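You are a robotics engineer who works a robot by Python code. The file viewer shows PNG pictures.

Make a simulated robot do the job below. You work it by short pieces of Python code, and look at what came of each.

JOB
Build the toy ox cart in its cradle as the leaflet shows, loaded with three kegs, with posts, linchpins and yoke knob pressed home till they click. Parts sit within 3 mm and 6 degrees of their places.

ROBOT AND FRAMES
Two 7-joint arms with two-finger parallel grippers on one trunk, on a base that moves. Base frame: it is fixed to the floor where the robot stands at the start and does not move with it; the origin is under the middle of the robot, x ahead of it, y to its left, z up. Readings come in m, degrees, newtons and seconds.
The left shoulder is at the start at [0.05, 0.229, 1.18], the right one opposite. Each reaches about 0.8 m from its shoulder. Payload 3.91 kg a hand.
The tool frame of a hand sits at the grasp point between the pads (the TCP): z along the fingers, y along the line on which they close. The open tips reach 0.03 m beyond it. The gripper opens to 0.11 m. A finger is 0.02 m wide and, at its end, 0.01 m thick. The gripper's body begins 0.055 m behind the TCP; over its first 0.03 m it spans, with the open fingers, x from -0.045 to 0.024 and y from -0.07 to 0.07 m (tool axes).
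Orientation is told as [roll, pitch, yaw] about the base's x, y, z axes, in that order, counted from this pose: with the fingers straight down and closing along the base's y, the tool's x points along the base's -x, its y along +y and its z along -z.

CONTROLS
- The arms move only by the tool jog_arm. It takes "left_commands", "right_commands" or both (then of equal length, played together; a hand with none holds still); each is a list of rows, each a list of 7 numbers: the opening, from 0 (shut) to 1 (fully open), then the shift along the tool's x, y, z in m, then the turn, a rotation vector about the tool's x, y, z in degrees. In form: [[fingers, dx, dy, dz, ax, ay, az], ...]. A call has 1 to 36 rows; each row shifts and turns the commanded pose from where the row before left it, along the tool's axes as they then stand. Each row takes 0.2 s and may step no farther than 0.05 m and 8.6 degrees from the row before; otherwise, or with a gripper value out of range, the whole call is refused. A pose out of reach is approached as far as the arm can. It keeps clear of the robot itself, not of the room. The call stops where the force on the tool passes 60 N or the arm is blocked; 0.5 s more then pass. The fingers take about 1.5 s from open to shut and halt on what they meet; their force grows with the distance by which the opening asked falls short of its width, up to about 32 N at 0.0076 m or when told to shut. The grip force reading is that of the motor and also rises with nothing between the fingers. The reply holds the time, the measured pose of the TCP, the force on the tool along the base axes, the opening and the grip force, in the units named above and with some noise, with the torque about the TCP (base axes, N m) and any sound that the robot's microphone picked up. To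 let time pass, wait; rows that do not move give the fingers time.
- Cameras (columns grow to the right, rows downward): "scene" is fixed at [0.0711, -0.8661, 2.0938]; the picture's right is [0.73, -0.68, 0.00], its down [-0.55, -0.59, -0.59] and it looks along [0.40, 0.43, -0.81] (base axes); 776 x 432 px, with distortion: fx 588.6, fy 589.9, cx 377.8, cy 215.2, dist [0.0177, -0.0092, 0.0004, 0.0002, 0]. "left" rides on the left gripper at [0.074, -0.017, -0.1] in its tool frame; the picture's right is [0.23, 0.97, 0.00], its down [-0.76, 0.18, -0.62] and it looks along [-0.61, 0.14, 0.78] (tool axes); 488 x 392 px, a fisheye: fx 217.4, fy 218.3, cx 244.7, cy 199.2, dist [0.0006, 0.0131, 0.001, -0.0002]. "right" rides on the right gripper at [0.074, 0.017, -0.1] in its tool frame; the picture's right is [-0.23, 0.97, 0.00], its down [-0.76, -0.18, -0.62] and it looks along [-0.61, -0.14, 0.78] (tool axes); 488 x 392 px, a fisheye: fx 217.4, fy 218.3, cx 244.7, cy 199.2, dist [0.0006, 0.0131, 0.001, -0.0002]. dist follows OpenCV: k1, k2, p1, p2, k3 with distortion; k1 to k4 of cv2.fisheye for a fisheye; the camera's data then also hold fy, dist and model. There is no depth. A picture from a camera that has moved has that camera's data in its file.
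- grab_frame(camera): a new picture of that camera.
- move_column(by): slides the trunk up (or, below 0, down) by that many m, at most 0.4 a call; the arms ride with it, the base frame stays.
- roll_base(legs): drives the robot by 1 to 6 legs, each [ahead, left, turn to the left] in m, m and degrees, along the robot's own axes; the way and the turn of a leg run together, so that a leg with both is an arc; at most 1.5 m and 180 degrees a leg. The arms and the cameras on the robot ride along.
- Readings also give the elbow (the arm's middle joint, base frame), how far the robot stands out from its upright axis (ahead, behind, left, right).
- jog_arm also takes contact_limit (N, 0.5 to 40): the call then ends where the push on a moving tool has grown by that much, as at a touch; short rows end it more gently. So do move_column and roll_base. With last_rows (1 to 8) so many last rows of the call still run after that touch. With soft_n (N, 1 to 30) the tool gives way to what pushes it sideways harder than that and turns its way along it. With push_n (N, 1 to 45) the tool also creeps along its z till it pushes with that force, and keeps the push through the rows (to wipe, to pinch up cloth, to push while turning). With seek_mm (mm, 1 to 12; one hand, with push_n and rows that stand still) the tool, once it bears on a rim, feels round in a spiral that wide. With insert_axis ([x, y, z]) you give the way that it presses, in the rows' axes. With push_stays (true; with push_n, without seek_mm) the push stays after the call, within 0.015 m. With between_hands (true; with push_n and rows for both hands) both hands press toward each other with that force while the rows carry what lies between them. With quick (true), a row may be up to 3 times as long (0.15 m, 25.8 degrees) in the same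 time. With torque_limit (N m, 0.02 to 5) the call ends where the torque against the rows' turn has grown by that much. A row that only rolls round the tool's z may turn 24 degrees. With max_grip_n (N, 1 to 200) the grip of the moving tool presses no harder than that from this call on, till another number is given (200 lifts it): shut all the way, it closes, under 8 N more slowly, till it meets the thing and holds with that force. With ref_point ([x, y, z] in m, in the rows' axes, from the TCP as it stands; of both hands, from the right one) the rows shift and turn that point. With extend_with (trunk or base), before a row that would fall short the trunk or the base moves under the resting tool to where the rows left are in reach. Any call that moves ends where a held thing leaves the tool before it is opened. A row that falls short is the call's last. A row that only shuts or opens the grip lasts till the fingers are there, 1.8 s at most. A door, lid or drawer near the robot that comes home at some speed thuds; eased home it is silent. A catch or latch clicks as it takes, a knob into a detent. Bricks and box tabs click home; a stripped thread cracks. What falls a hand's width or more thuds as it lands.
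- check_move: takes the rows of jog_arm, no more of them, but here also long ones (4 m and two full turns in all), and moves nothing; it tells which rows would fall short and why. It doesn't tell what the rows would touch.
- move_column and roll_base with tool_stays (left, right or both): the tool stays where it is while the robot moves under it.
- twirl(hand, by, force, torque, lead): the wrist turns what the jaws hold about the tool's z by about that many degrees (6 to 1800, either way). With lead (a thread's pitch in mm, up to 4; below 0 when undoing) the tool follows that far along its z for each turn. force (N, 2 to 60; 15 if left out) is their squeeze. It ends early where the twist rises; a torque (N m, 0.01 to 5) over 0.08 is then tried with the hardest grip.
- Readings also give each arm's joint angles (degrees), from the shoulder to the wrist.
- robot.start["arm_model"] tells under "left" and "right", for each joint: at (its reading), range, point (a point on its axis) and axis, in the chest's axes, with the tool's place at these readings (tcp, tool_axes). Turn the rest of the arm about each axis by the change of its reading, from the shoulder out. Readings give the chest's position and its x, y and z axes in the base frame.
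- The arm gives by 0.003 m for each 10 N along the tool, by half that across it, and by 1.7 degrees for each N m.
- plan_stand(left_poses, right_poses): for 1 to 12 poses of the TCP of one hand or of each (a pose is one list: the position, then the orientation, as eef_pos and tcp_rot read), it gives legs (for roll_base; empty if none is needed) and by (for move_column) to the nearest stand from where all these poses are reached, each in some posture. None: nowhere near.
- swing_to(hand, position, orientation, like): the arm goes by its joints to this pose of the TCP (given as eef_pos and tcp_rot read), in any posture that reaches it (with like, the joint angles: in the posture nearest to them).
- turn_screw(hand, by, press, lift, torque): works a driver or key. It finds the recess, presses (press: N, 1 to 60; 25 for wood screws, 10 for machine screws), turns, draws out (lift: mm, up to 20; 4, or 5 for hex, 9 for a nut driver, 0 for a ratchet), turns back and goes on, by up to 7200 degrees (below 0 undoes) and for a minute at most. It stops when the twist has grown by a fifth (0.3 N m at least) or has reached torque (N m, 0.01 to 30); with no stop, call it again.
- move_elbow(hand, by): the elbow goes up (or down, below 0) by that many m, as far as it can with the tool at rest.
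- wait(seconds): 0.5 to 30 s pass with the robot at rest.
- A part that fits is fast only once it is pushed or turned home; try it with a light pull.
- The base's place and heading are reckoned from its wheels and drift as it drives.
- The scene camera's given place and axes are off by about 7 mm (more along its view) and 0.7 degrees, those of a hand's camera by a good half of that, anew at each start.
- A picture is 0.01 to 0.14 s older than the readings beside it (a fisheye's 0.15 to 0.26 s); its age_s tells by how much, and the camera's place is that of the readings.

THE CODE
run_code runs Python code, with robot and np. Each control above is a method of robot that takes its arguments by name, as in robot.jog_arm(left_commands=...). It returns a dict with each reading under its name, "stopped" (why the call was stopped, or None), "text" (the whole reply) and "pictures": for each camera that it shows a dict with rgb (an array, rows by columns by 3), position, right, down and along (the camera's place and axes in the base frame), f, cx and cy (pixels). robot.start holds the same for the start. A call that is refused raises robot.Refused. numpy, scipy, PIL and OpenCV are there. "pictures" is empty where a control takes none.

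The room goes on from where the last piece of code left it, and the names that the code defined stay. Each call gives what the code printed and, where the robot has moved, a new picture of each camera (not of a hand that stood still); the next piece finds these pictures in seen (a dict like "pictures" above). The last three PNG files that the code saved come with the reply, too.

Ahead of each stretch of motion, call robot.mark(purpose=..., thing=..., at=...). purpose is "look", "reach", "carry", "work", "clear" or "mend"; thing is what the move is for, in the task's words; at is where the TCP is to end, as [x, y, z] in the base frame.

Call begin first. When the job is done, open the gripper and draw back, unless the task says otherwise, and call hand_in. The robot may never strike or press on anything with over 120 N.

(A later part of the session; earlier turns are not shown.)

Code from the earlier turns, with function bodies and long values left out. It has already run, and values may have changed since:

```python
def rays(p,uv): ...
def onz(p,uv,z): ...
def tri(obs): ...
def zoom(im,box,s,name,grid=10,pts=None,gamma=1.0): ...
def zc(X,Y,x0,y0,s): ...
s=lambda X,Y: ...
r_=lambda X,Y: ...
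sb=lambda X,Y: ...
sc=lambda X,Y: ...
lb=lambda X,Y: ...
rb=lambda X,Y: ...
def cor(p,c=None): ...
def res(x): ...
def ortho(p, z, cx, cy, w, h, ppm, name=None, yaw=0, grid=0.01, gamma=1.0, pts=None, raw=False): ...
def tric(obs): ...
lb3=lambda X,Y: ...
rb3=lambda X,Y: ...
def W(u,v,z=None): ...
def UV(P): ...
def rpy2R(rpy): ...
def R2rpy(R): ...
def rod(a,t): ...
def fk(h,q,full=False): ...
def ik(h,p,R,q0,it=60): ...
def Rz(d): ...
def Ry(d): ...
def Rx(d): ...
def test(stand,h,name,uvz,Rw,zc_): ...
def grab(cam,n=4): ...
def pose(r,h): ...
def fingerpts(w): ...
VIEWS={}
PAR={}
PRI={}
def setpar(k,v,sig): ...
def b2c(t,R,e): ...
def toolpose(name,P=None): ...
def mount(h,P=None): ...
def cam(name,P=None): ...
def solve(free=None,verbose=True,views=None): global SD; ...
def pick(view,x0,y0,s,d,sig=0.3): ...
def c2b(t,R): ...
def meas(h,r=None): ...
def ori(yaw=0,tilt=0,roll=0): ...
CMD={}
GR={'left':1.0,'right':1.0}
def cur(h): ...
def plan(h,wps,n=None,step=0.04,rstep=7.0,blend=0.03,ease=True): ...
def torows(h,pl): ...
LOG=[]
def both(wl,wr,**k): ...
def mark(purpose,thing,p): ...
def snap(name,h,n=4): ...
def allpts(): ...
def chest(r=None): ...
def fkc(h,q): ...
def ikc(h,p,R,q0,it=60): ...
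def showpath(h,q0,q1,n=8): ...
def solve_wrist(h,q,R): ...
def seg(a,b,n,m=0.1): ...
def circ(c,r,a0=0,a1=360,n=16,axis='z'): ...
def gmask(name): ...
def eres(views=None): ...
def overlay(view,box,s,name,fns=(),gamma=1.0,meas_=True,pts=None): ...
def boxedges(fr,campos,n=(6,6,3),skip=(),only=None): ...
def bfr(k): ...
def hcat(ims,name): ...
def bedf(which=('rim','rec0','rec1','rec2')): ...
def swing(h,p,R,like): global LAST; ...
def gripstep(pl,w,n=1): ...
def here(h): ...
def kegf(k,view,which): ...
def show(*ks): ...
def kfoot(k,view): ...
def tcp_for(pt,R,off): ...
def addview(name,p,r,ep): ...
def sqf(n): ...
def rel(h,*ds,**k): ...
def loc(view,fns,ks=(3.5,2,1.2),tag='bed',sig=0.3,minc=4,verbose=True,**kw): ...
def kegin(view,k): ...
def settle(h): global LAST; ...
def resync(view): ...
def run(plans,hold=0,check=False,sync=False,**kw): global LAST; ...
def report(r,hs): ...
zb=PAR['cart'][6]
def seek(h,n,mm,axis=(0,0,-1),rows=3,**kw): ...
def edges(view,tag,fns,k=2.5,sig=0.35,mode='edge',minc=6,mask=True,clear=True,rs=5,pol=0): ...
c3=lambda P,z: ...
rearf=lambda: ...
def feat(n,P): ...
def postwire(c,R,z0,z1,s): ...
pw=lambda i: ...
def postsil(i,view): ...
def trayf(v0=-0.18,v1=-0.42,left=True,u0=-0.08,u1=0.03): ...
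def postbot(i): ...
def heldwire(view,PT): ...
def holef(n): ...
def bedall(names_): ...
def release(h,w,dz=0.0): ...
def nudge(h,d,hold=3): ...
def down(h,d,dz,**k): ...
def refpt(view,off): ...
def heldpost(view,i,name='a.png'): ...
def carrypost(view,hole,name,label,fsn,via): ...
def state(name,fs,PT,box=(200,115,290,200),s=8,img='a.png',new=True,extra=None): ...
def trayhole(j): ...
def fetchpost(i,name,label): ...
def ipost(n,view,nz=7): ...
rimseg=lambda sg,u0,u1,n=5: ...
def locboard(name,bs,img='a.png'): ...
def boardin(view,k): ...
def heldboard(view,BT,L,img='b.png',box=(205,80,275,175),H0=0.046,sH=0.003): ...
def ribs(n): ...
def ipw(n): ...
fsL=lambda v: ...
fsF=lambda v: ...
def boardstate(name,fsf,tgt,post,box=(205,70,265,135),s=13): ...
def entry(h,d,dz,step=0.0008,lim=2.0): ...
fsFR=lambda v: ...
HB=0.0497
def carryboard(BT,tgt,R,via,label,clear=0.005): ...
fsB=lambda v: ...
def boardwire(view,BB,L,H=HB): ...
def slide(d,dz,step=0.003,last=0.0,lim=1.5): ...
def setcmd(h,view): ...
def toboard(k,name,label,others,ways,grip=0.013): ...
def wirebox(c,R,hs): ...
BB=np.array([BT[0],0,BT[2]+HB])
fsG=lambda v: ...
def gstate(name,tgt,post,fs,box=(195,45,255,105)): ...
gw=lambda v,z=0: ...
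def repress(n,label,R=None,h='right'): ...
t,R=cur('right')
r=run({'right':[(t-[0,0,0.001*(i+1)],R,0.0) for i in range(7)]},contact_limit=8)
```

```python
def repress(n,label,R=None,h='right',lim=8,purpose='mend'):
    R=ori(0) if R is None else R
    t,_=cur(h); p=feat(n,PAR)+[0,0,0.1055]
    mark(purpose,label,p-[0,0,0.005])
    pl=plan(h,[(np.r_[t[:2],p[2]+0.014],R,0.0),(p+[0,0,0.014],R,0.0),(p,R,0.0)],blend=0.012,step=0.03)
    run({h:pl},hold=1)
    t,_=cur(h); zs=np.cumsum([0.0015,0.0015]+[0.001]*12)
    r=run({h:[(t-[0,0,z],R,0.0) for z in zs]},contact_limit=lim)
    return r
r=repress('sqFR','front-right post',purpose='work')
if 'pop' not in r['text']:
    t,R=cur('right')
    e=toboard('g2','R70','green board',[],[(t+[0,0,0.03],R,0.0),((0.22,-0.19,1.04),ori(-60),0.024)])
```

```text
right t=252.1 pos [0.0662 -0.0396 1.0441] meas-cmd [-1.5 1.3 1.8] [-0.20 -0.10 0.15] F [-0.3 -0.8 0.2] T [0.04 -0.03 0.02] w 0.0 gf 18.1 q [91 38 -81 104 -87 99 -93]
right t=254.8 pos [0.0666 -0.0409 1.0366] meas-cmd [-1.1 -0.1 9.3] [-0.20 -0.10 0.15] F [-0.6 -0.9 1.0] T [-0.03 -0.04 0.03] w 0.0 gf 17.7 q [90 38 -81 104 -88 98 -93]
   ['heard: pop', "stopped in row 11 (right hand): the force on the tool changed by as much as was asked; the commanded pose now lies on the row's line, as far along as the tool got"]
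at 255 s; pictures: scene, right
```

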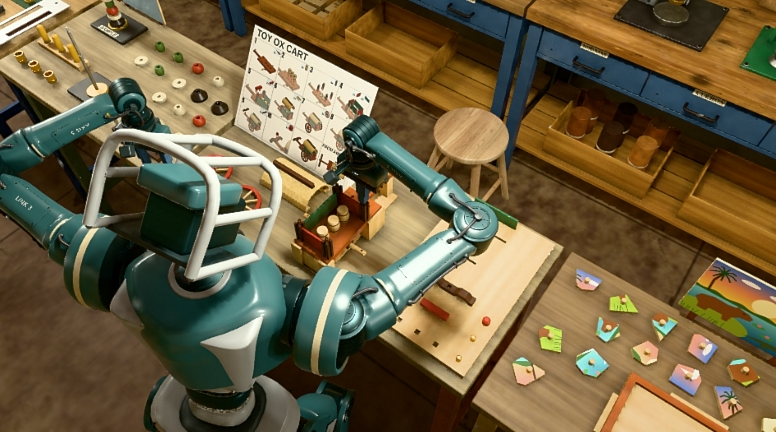

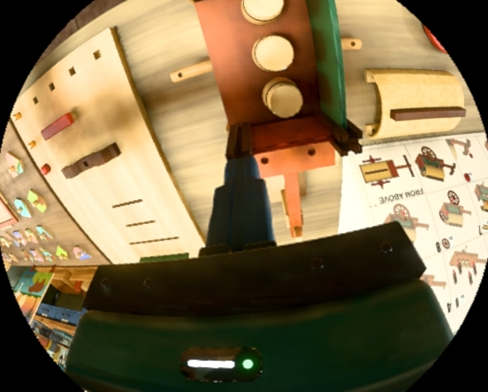

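```python
t,R=cur('right'); mark('mend','front-right post',t)
r=run({'right':[(t-[0,0,0.0008*(i+1)],R,0.0) for i in range(8)]},contact_limit=6)
```

```text
right t=256.2 pos [0.0666 -0.0407 1.0367] meas-cmd [0.0 0.2 6.5] [-0.20 -0.10 0.15] F [-0.5 -0.3 0.8] T [-0.02 -0.02 0.03] w 0.0 gf 18.4 q [90 38 -81 104 -88 99 -93]
   ['heard: snap', "stopped in row 4 (right hand): the force on the tool changed by as much as was asked; the commanded pose now lies on the row's line, as far along as the tool got"]
at 256 s; pictures: scene
```

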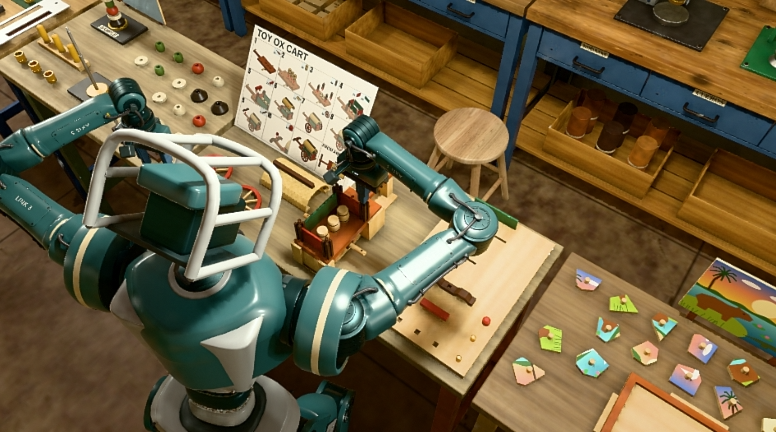

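```python
t,R=cur('right')
e=toboard('g2','R70','green board',[],[(t+[0,0,0.04],R,0.0),((0.22,-0.19,1.04),ori(-60),0.024)])
```

```text
18 rows: every row is in reach
right t=260.5 pos [0.3109 -0.2745 0.9180] meas-cmd [-2.4 1.3 0.7] [0.20 0.10 0.05] F [0.2 -0.0 -0.4] T [-0.00 -0.01 0.02] w 0.024 gf 0.1 q [80 42 -82 41 -96 85 -71]
R70 boards 15 med 0.20 | 
view_R70 [-0.0008 -0.0008 -0.0001 -0.001   0.0001  0.0009] sd [0.2 0.2 1.  1.7 1.7 1.5]
error mm [-2.8  1.1  0.3] rpy [ -0.1024   0.1058 -89.8709]
at 261 s; pictures: scene, right, a.png
```

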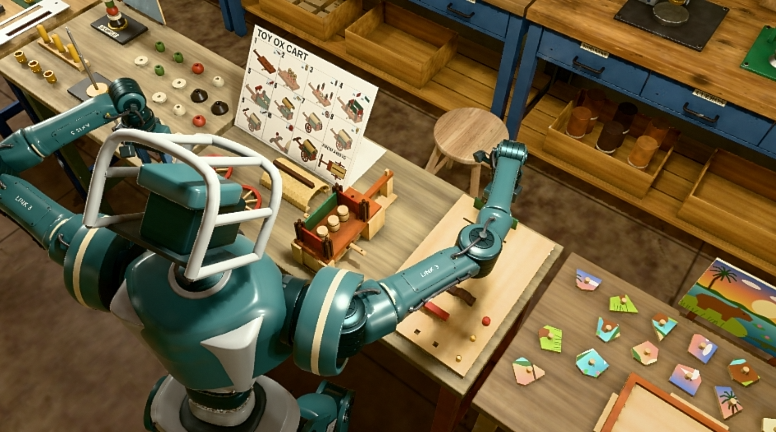

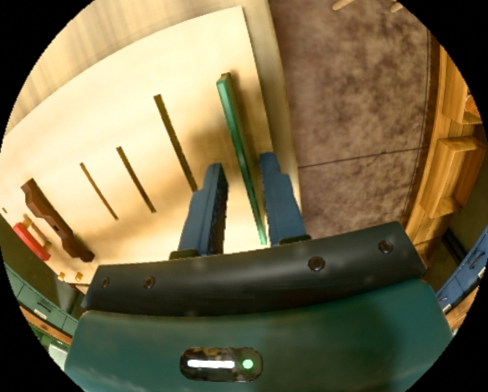

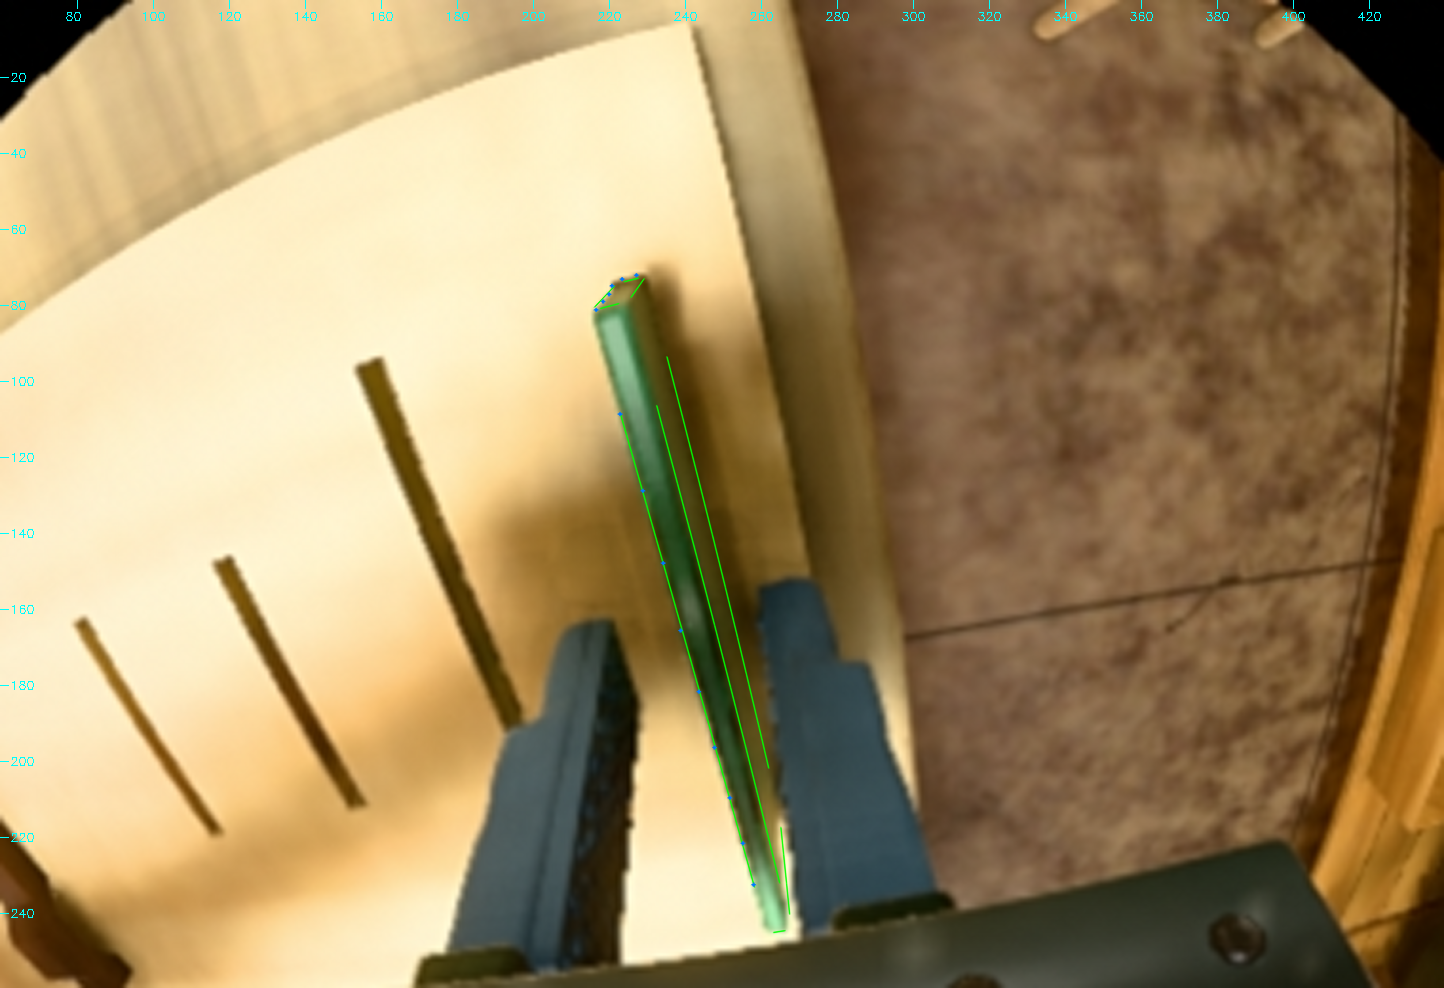

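```python
resync('R70'); t,R=cur('right'); t=t-e*[0.9,0.6,0]
run({'right':[(t,R,GR['right'])]*2+[(t,R,0.0)]},hold=2,max_grip_n=20)
snap('R71','right')
BB0=BB.copy()
a=overlay('R71',(195,60,245,110),14,None,boardwire('R71',BB,0.125),meas_=False)
b=overlay('R61',(195,60,245,110),14,None,boardwire('R61',BB,0.125),meas_=False)
hcat([a,b],'a.png'); print(toolpose('R71')[0],toolpose('R70')[0],toolpose('R61')[0], VIEWS['R71']['t'],VIEWS['R70']['t'],VIEWS['R61']['t'])
```

```text
right t=262.8 pos [0.3136 -0.2753 0.9184] meas-cmd [0.6 0.1 0.8] [0.20 0.10 0.05] F [-0.1 0.2 0.0] T [0.01 -0.00 -0.01] w 0.0038 gf 20.1 q [80 41 -82 39 -96 85 -72]
[ 0.3141 -0.2752  0.9174] [ 0.3105 -0.2747  0.9176] [ 0.2636 -0.2739  0.9166] [ 0.9126 -0.4153  0.9174] [ 0.9097 -0.4146  0.9176] [ 0.863  -0.4212  0.9167]
at 263 s; pictures: scene, right, a.png
```

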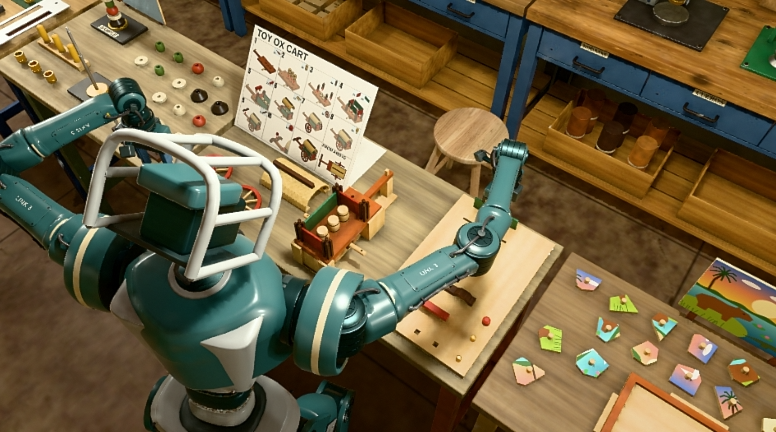

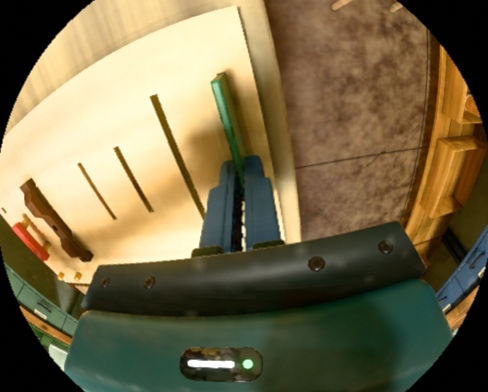

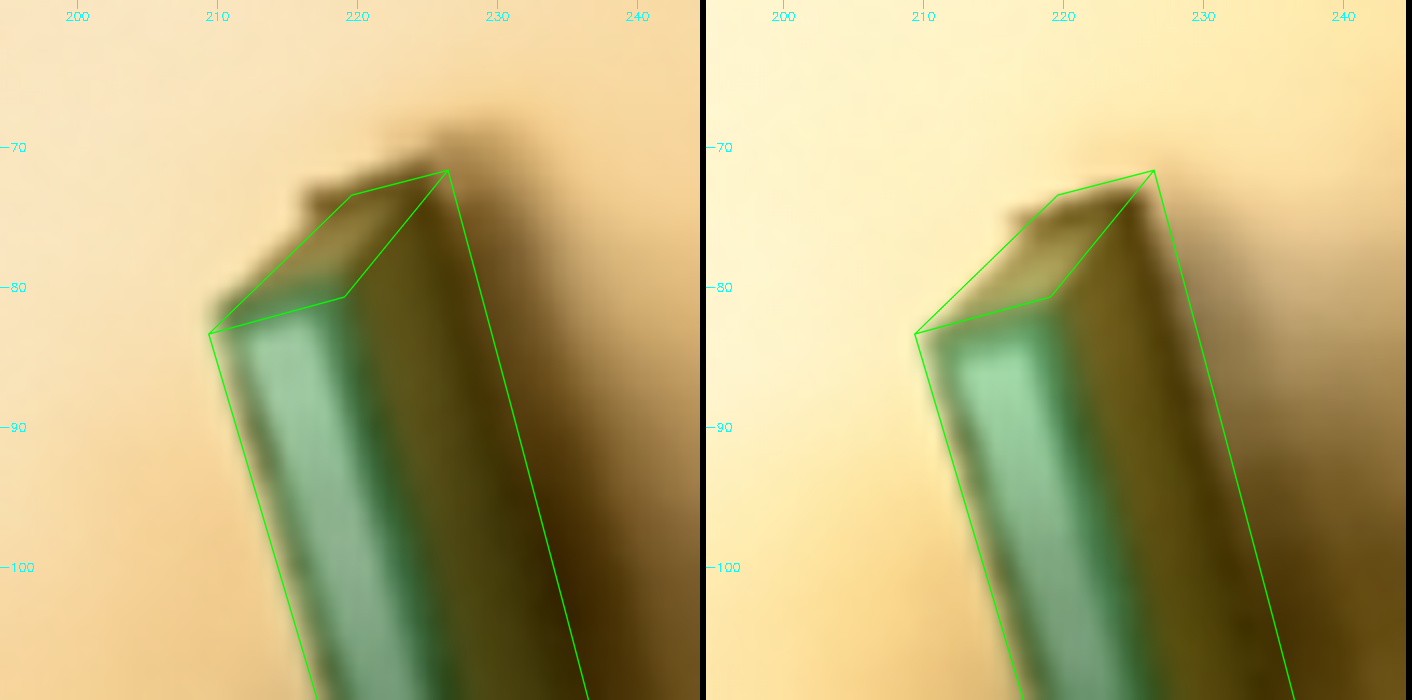

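```python
BT=np.array([-0.0003,0,0.0139]); BB=np.array([BT[0],0,BT[2]+HB])
setcmd('right','R71'); CMD['right']=(CMD['right'][0],c2b(np.zeros(3),ori(-90))[1])
carryboard(BT,(0,-0.0409),ori(0),((0.18,-0.19,1.10),ori(-50)),'green board',clear=0.014)
snap('R72','right')
fsH=lambda v:bedall(['axL','axR'])+rimseg(-1,-0.045,0.01,8)+ipost('sqFL',v)+ipost('sqRL',v)
loc('R72',fsH('R72'))
e=refpt('R72',BB)-[0,-0.0409,zb]; print('err mm',e*1000,R2rpy(toolpose('R72')[1]))
overlay('R72',(170,10,380,230),5,'b.png',fsH('R72')+ribs('sqRL')+ribs('sqRR')+ribs('sqFL'),gamma=0.7)
overlay('R72',(195,40,255,100),16,'a.png',ribs('sqRR')+boardwire('R72',BB,0.125),gamma=0.6,meas_=False);
```

```text
19 rows: every row is in reach
right t=267.5 pos [0.0021 -0.0417 1.0769] meas-cmd [2.4 -0.8 -0.5] [0.10 -0.20 -0.15] F [0.2 0.3 -0.1] T [0.01 -0.00 0.00] w 0.0038 gf 19.5 q [97 38 -81 115 -79 100 -81]
R72 bed 45 med 0.28 | 
view corr [ 1.6  1.5 -1.7] [ 0.09  0.06 -0.21] tool [ 0.0038 -0.0405  1.0751]
err mm [ 4.1428  0.6192 74.6609] [ 0.1801 -0.0811 -0.3665]
at 268 s; pictures: scene, right, b.png, a.png
```

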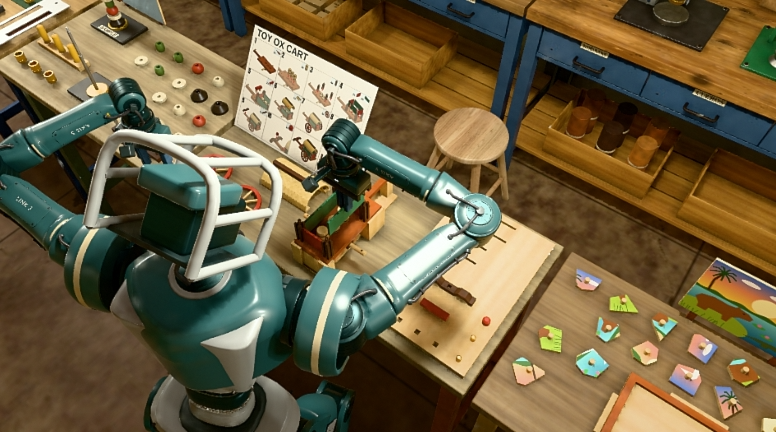

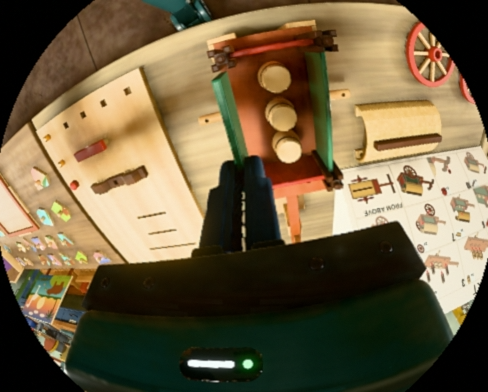

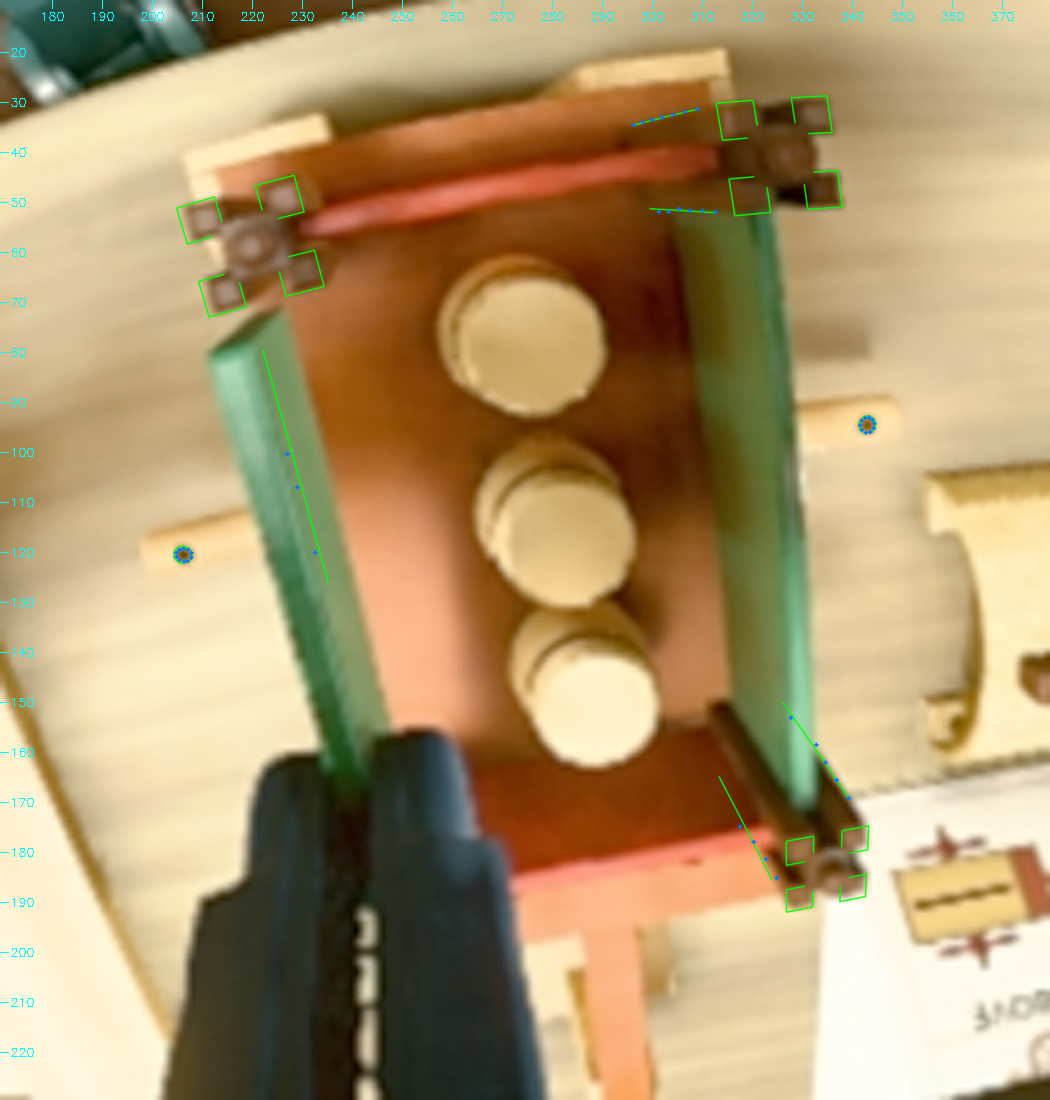

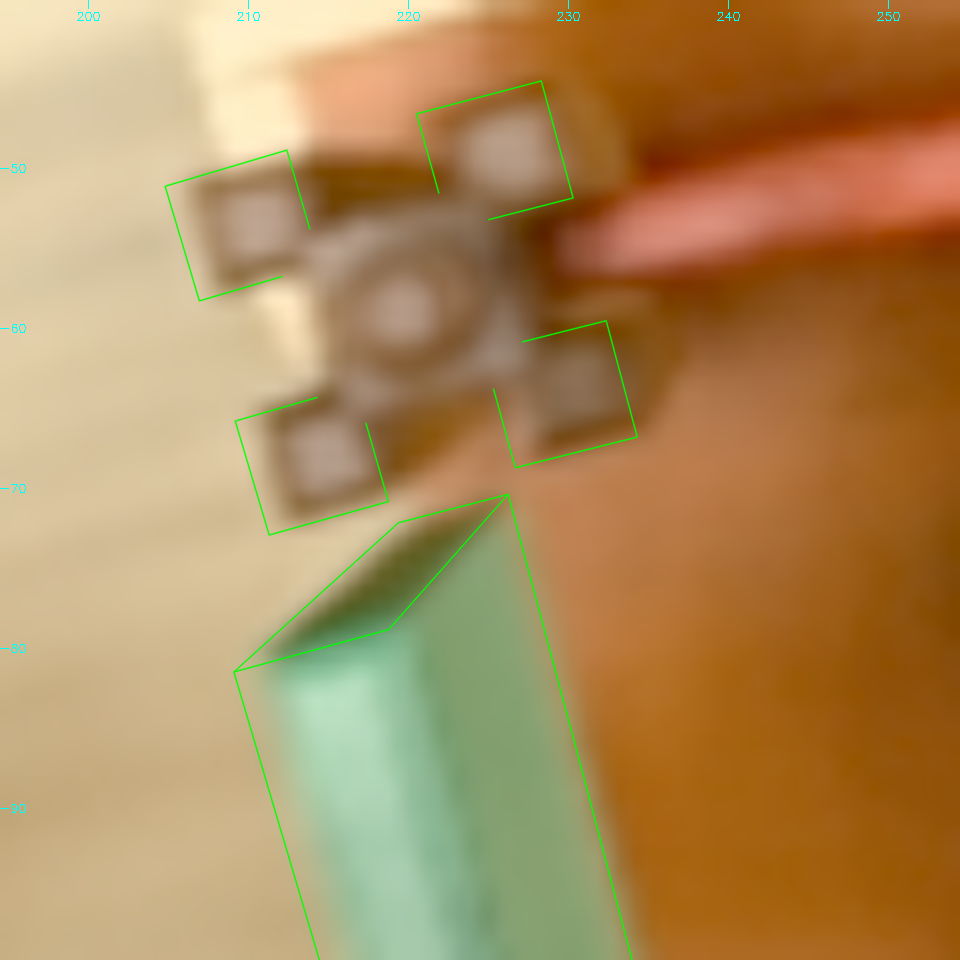

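```python
ims=[overlay(v,(200,60,275,200),7,None,boardwire(v,b,0.125),gamma=0.6,meas_=False) for v,b in (('R63',BB0),('R71',BB),('R72',BB))]
hcat(ims,'a.png')
def greenrows(v,ys):
    im=VIEWS[v]['p']['rgb'].astype(float); out=[]
    for y in ys:
        row=im[y,200:260]; g=(row[:,1]-row[:,0])/(row.sum(1)+30)
        gg=np.interp(np.arange(0,59,0.05),np.arange(60),g); lo=np.median(gg[gg<np.percentile(gg,40)])
        j=np.argmax(gg); th=(gg[j]+lo)/2*0.0-0.01
        a=j
        while a>0 and gg[a]>th: a-=1
        b=j
        while b<len(gg)-1 and gg[b]>th: b+=1
        out.append((y,round(200+a*0.05,1),round(200+b*0.05,1)))
    return out
for v in ('R62','R63','R67','R72'): print(v,greenrows(v,range(90,156,13)))
```

```text
R62 [(90, np.float64(210.8), np.float64(230.4)), (103, np.float64(214.8), np.float64(233.8)), (116, np.float64(218.9), np.float64(237.0)), (129, np.float64(223.8), np.float64(240.0)), (142, np.float64(227.5), np.float64(243.1)), (155, np.float64(231.6), np.float64(246.2))]
R63 [(90, np.float64(210.8), np.float64(230.4)), (103, np.float64(214.9), np.float64(233.9)), (116, np.float64(219.0), np.float64(237.0)), (129, np.float64(223.5), np.float64(240.2)), (142, np.float64(227.8), np.float64(243.2)), (155, np.float64(230.7), np.float64(246.4))]
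R67 [(90, np.float64(210.9), np.float64(230.4)), (103, np.float64(214.6), np.float64(234.0)), (116, np.float64(219.0), np.float64(237.1)), (129, np.float64(223.6), np.float64(240.3)), (142, np.float64(227.6), np.float64(243.2)), (155, np.float64(231.0), np.float64(246.4))]
R72 [(90, np.float64(212.5), np.float64(231.0)), (103, np.float64(216.4), np.float64(234.3)), (116, np.float64(221.0), np.float64(237.3)), (129, np.float64(224.2), np.float64(240.4)), (142, np.float64(228.2), np.float64(243.3)), (155, np.float64(232.8), np.float64(246.9))]
at 268 s; pictures: a.png
```

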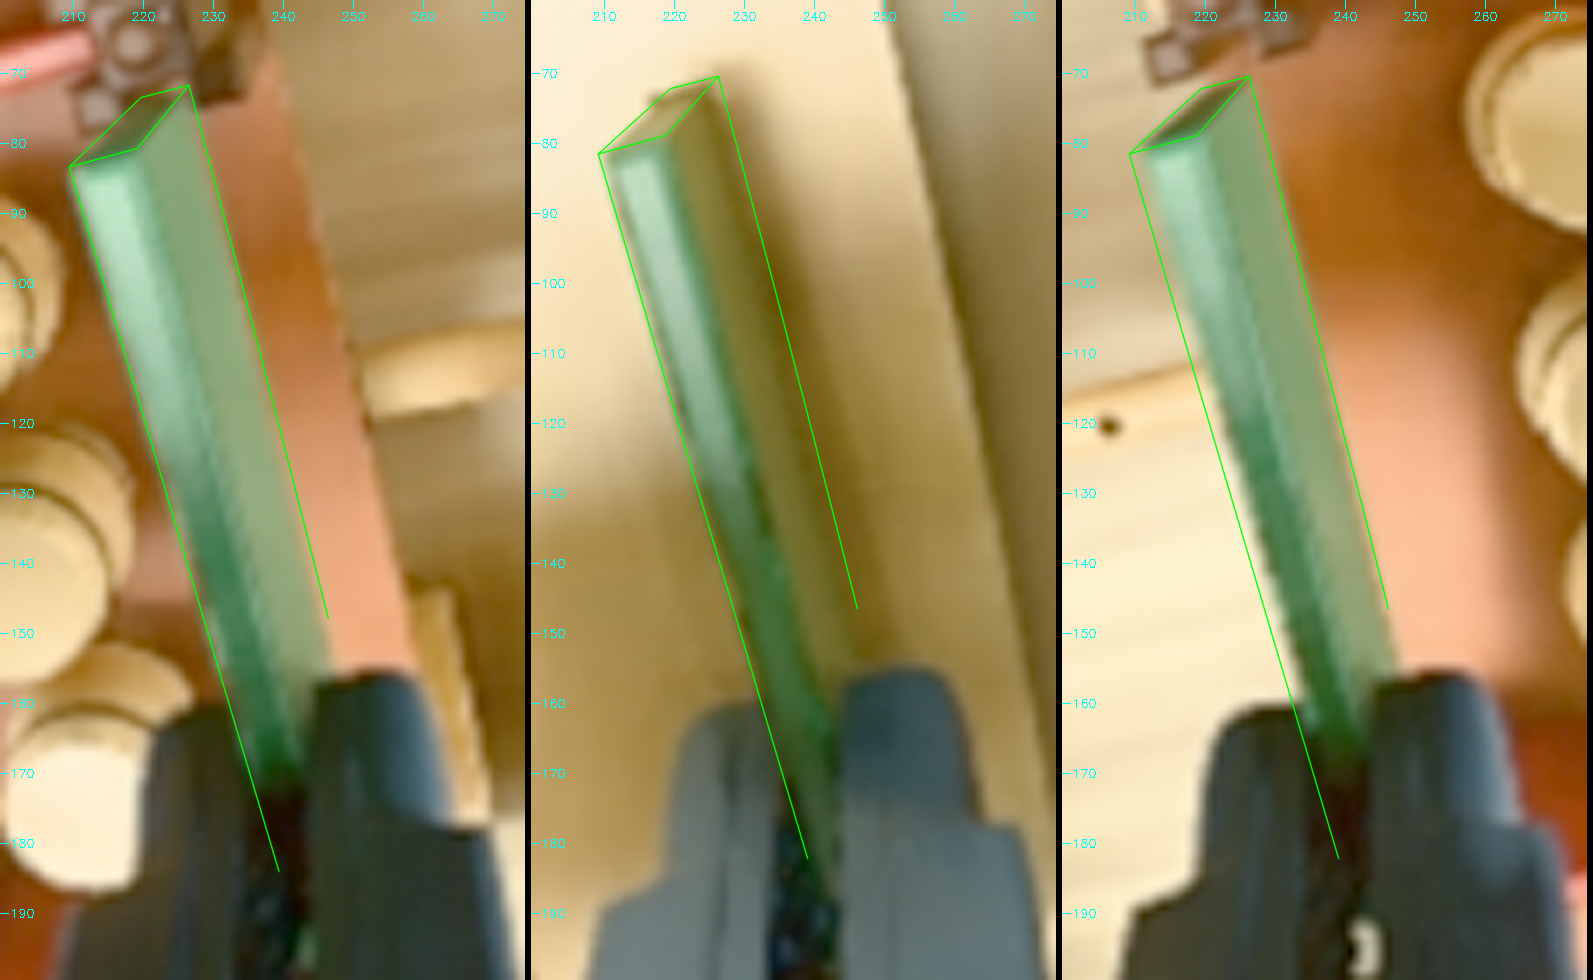

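```python
def loosen(v,yaw=0.008,pos=0.002): PRI['view_'+v]=(np.zeros(6),np.array([pos,pos,0.001,0.0017,0.0017,yaw]))
def ribtops(n,hw=0.0017,z=0.063,which=((1,1),(1,-1),(-1,1),(-1,-1))):
    out=[]
    for sa,sb in which:
        out.append(lambda P,sa=sa,sb=sb:circ(feat(n,P)+[sa*0.00605,sb*0.00605,z],hw,n=8))
    return out
pintop=lambda n,r=0.0017:[lambda P:circ(feat(n,P)+[0,0,0.072],r,n=10)]
a=overlay('R72',(305,20,350,65),14,None,ribs('sqRL')+pintop('sqRL',0.0035),gamma=0.5,meas_=False)
b=overlay('R72',(310,160,355,205),14,None,ribs('sqFL')+pintop('sqFL',0.0035),gamma=0.5,meas_=False)
hcat([a,b],'b.png')
loosen('R72')
fsH=lambda v:bedall(['axL','axR'])+ribtops('sqRR')+pintop('sqRR')+ipost('sqRL',v)+[lambda P:seg(feat('sqFL',P)+[-0.0088,0.0088,0.045],feat('sqFL',P)+[-0.0088,0.0088,0.06],5),lambda P:seg(feat('sqFL',P)+[-0.0088,-0.0088,0.003],feat('sqFL',P)+[-0.0088,-0.0088,0.003]+[0,0,0.001],2)][:1]
loc('R72',fsH('R72'),ks=(2,1.5,1.2))
e=refpt('R72',BB)-[0,-0.0409,zb]; print('err mm',e*1000,R2rpy(toolpose('R72')[1]))
overlay('R72',(170,10,380,230),5,'c.png',fsH('R72')+ribs('sqRL')+ribs('sqFL')+gw(0.0409),gamma=0.7)
overlay('R72',(195,40,255,100),16,'a.png',ribs('sqRR')+ribtops('sqRR')+pintop('sqRR')+boardwire('R72',BB,0.125),gamma=0.6);
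```

```text
R72 bed 71 med 0.22 | 
view corr [ 1.7  1.1 -1.3] [ 0.12  0.08 -0.1 ] tool [ 0.0039 -0.0408  1.0755]
err mm [ 4.2398  0.3008 75.134 ] [ 0.2081 -0.0596 -0.2568]
at 268 s; pictures: b.png, c.png, a.png
```

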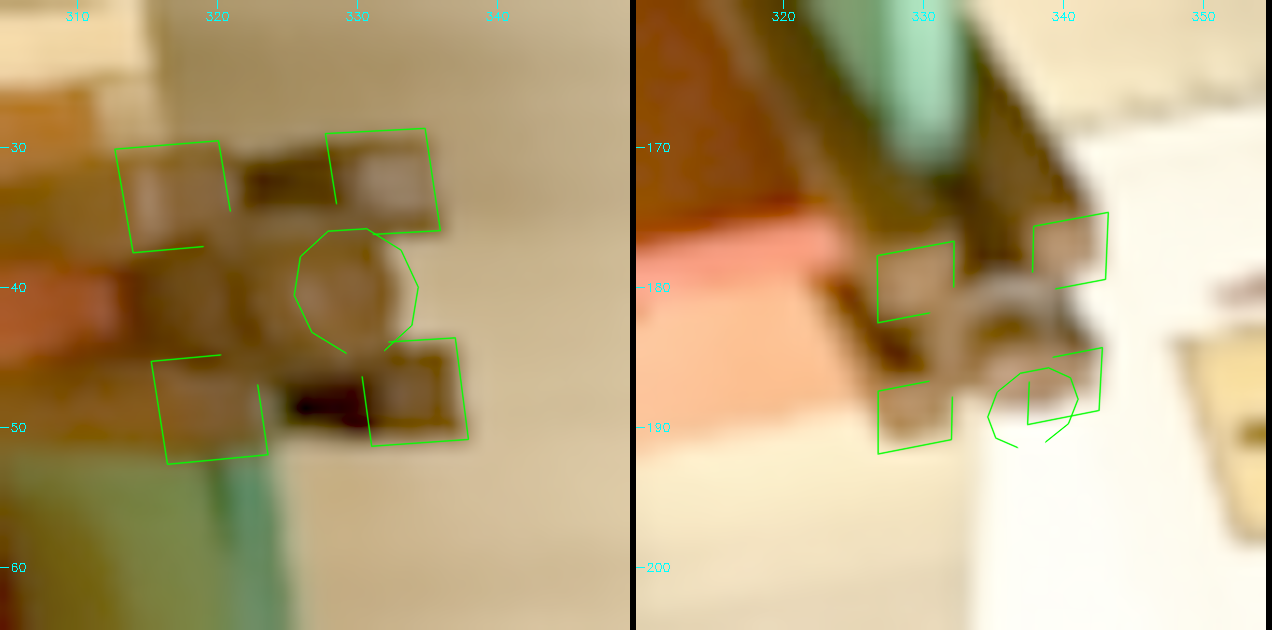

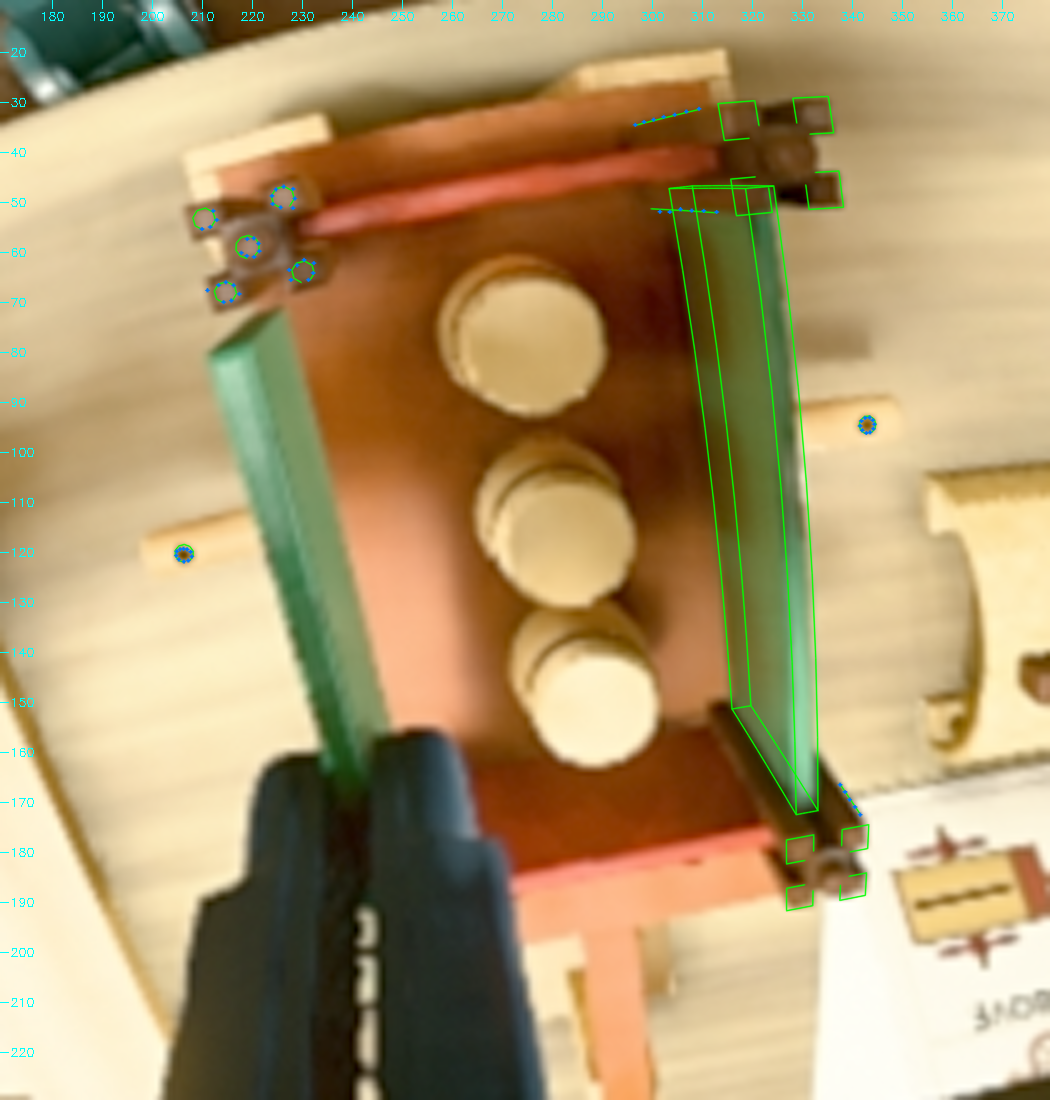

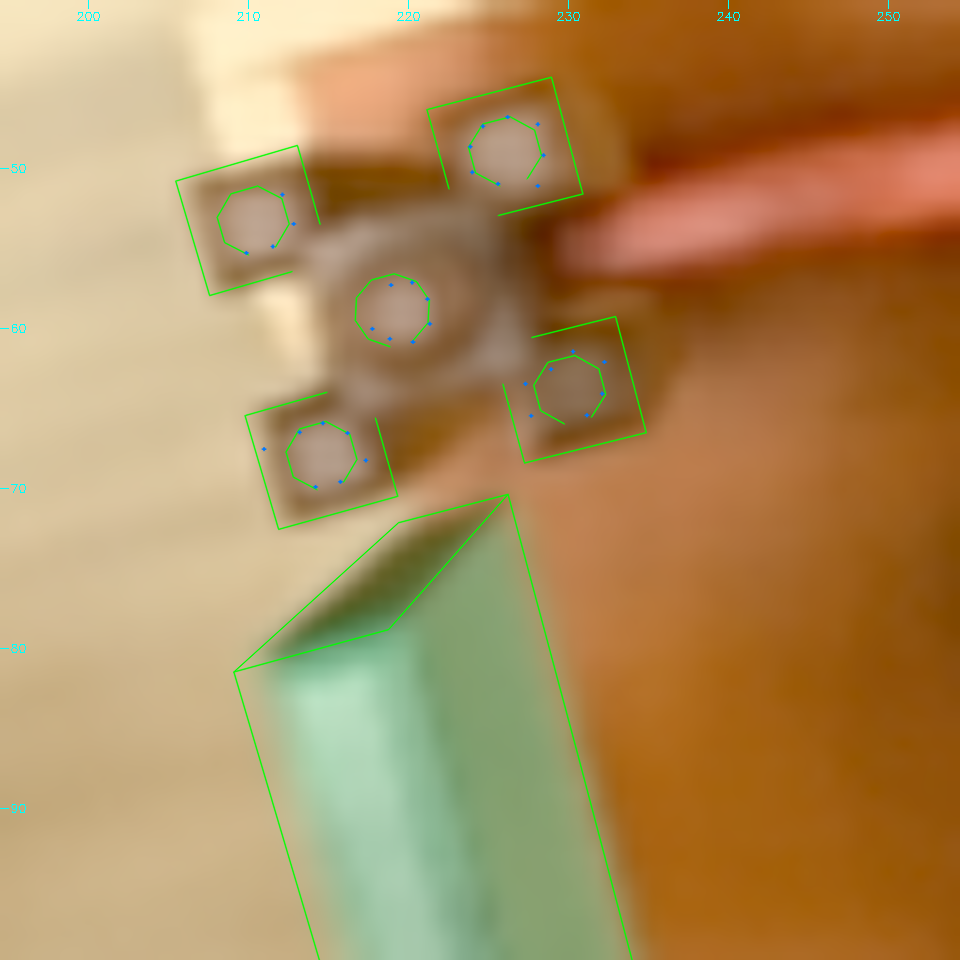

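```python
resync('R72'); t,R=cur('right'); R=Rz(0.4)@R
p=t-e*[0.9,0.5,0]
pl=[(p+[0.001,0,0],R,0.0),(p+[0,0,-0.001],R,0.0),(p+[0,0,-0.004],R,0.0),(p+[0,0,-0.007],R,0.0),(p+[0,0,-0.0095],R,0.0)]
mark('carry','green board',p-[0,0,0.055])
run({'right':pl},hold=3)
fsH=lambda v:bedall(['axL','axR'])+ribtops('sqRR')+ipost('sqRL',v)+[lambda P:seg(feat('sqFL',P)+[-0.0088,0.0088,0.045],feat('sqFL',P)+[-0.0088,0.0088,0.06],5)]
def gstate(name,tgt,post,fs,box=(195,45,255,105)):
    snap(name,'right'); loosen(name); loc(name,fs(name),ks=(3,1.8,1.2)); e=refpt(name,BB)-[tgt[0],tgt[1],zb]
    print('board bottom error mm',e*1000,'rpy',R2rpy(toolpose(name)[1])); resync(name)
    overlay(name,box,14,'a.png',ribs(post)+boardwire(name,BB,0.125),gamma=0.6,meas_=False); return e
e=gstate('R73',(0,-0.0409),'sqRR',fsH)
```

```text
right t=269.2 pos [-0.0016 -0.0422 1.0680] meas-cmd [-1.6 -1.2 2.0] [0.10 -0.10 -0.05] F [-0.1 -0.6 -0.1] T [-0.01 0.02 0.02] w 0.0038 gf 19.6 q [96 38 -81 116 -80 99 -80]
R73 bed 63 med 0.23 | 
view corr [ 0.7  0.7 -0.8] [ 0.07  0.08 -0.07] tool [-0.0005 -0.0401  1.0668]
board bottom error mm [-0.1186  1.0318 66.3763] rpy [ 0.1867 -0.0383  0.2446]
at 269 s; pictures: scene, right, a.png
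```

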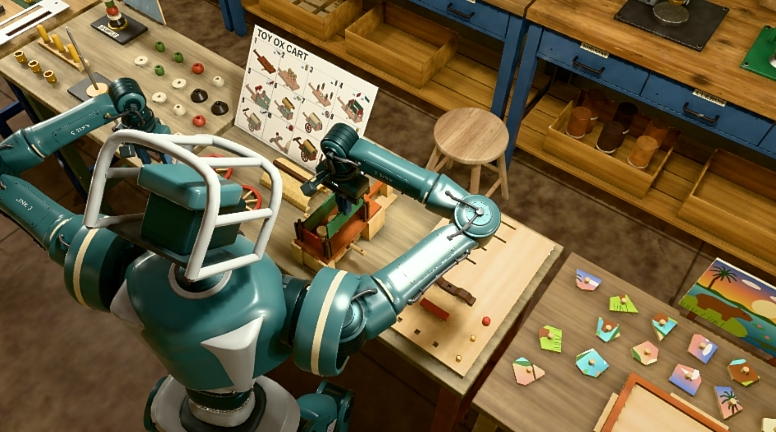

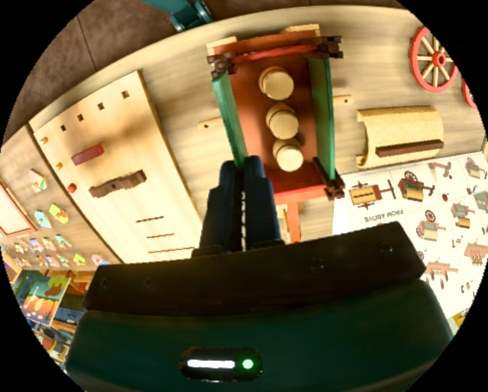

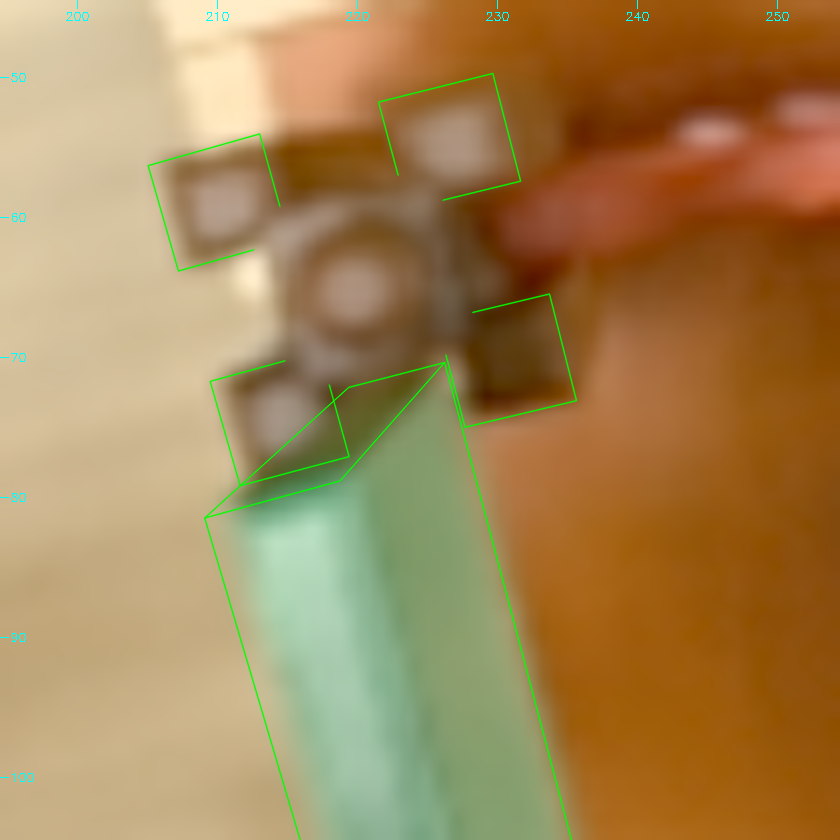

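```python
t,R=cur('right'); p=t+[0,-0.0007,0]
run({'right':[(p-[0,0,0.0015],R,0.0),(p-[0,0,0.003],R,0.0),(p-[0,0,0.004],R,0.0)]},hold=3)
e=gstate('R74',(0,-0.0409),'sqRR',fsH)
```

```text
right t=270.5 pos [-0.0019 -0.0426 1.0628] meas-cmd [-1.4 -1.9 0.0] [0.10 -0.10 -0.05] F [-0.2 0.3 0.1] T [0.00 0.00 0.02] w 0.0038 gf 19.8 q [96 39 -82 117 -80 98 -80]
R74 bed 62 med 0.28 | 
view corr [ 0.7  1.2 -1.1] [ 0.18  0.07 -0.09] tool [-0.0009 -0.041   1.0614]
board bottom error mm [-0.5174  0.1975 61.0242] rpy [ 0.2942 -0.0672  0.2731]
at 271 s; pictures: scene, right, a.png
```

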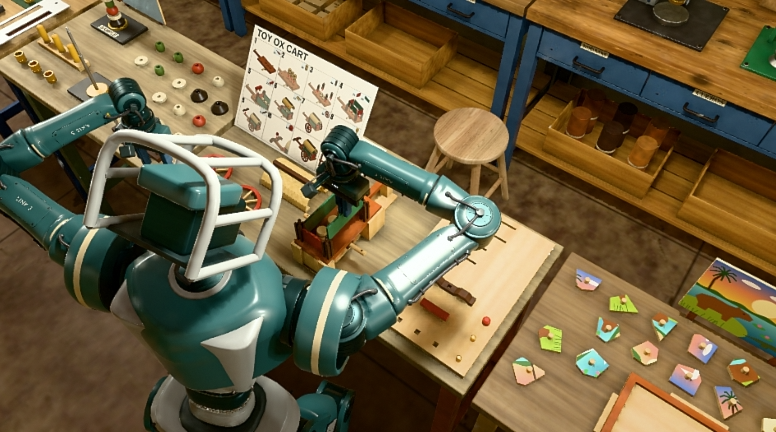

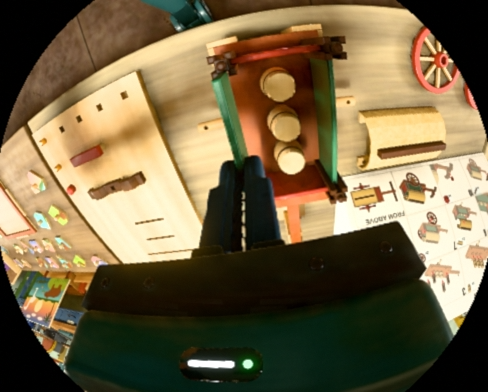

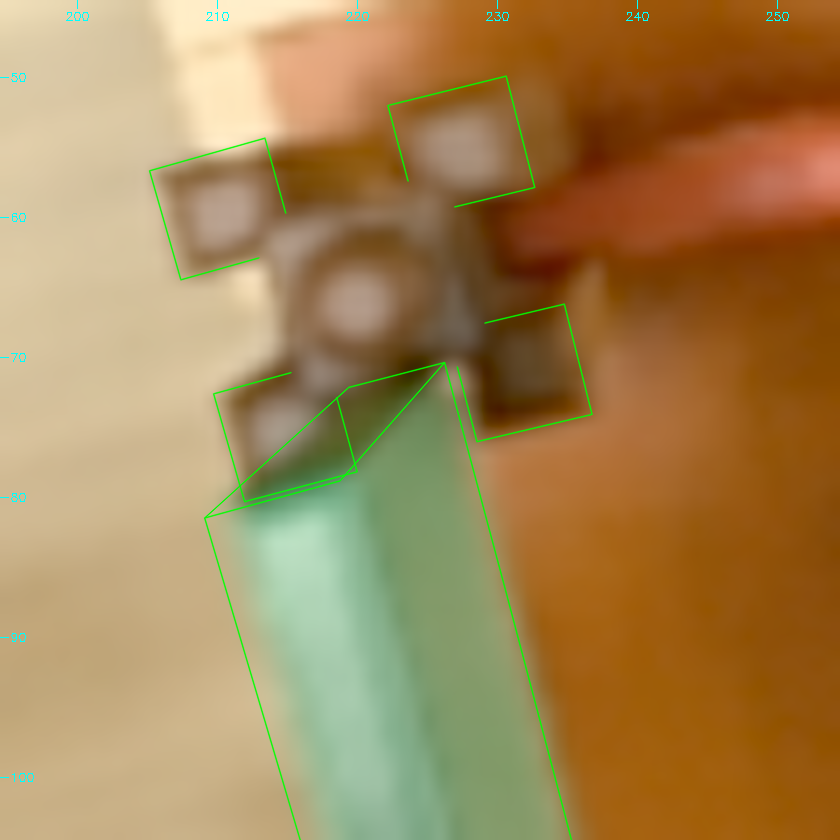

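```python
t,R=cur('right'); p=t+[0.0001,0,0]
r=run({'right':[(p-[0,0,0.001*(i+1)],R,0.0) for i in range(8)]},hold=2,contact_limit=1.0)
if r['stopped']: settle('right')
e=gstate('R75',(0,-0.0409),'sqRR',fsH)
```

```text
right t=272.4 pos [-0.0009 -0.0425 1.0582] meas-cmd [-0.1 -1.5 4.8] [0.10 -0.10 -0.05] F [-0.3 0.5 -0.4] T [0.01 -0.02 -0.02] w 0.0038 gf 19.4 q [95 39 -82 117 -81 98 -80]
   ['heard: pop', "stopped in row 7 (right hand): the force on the tool changed by as much as was asked; the commanded pose now lies on the row's line, as far along as the tool got"]
right t=272.9 pos [-0.0009 -0.0424 1.0583] meas-cmd [0.0 0.1 0.1] [0.10 -0.10 -0.05] F [0.1 0.5 0.2] T [-0.02 -0.03 -0.02] w 0.0038 gf 19.7 q [95 39 -82 117 -81 98 -80]
R75 bed 60 med 0.23 | 
view corr [ 0.8  1.  -1. ] [ 0.16  0.11 -0.02] tool [-0.0009 -0.0412  1.0573]
board bottom error mm [-0.559   0.0518 56.8822] rpy [ 0.3088 -0.0064  0.2844]
at 273 s; pictures: scene, right, a.png
```

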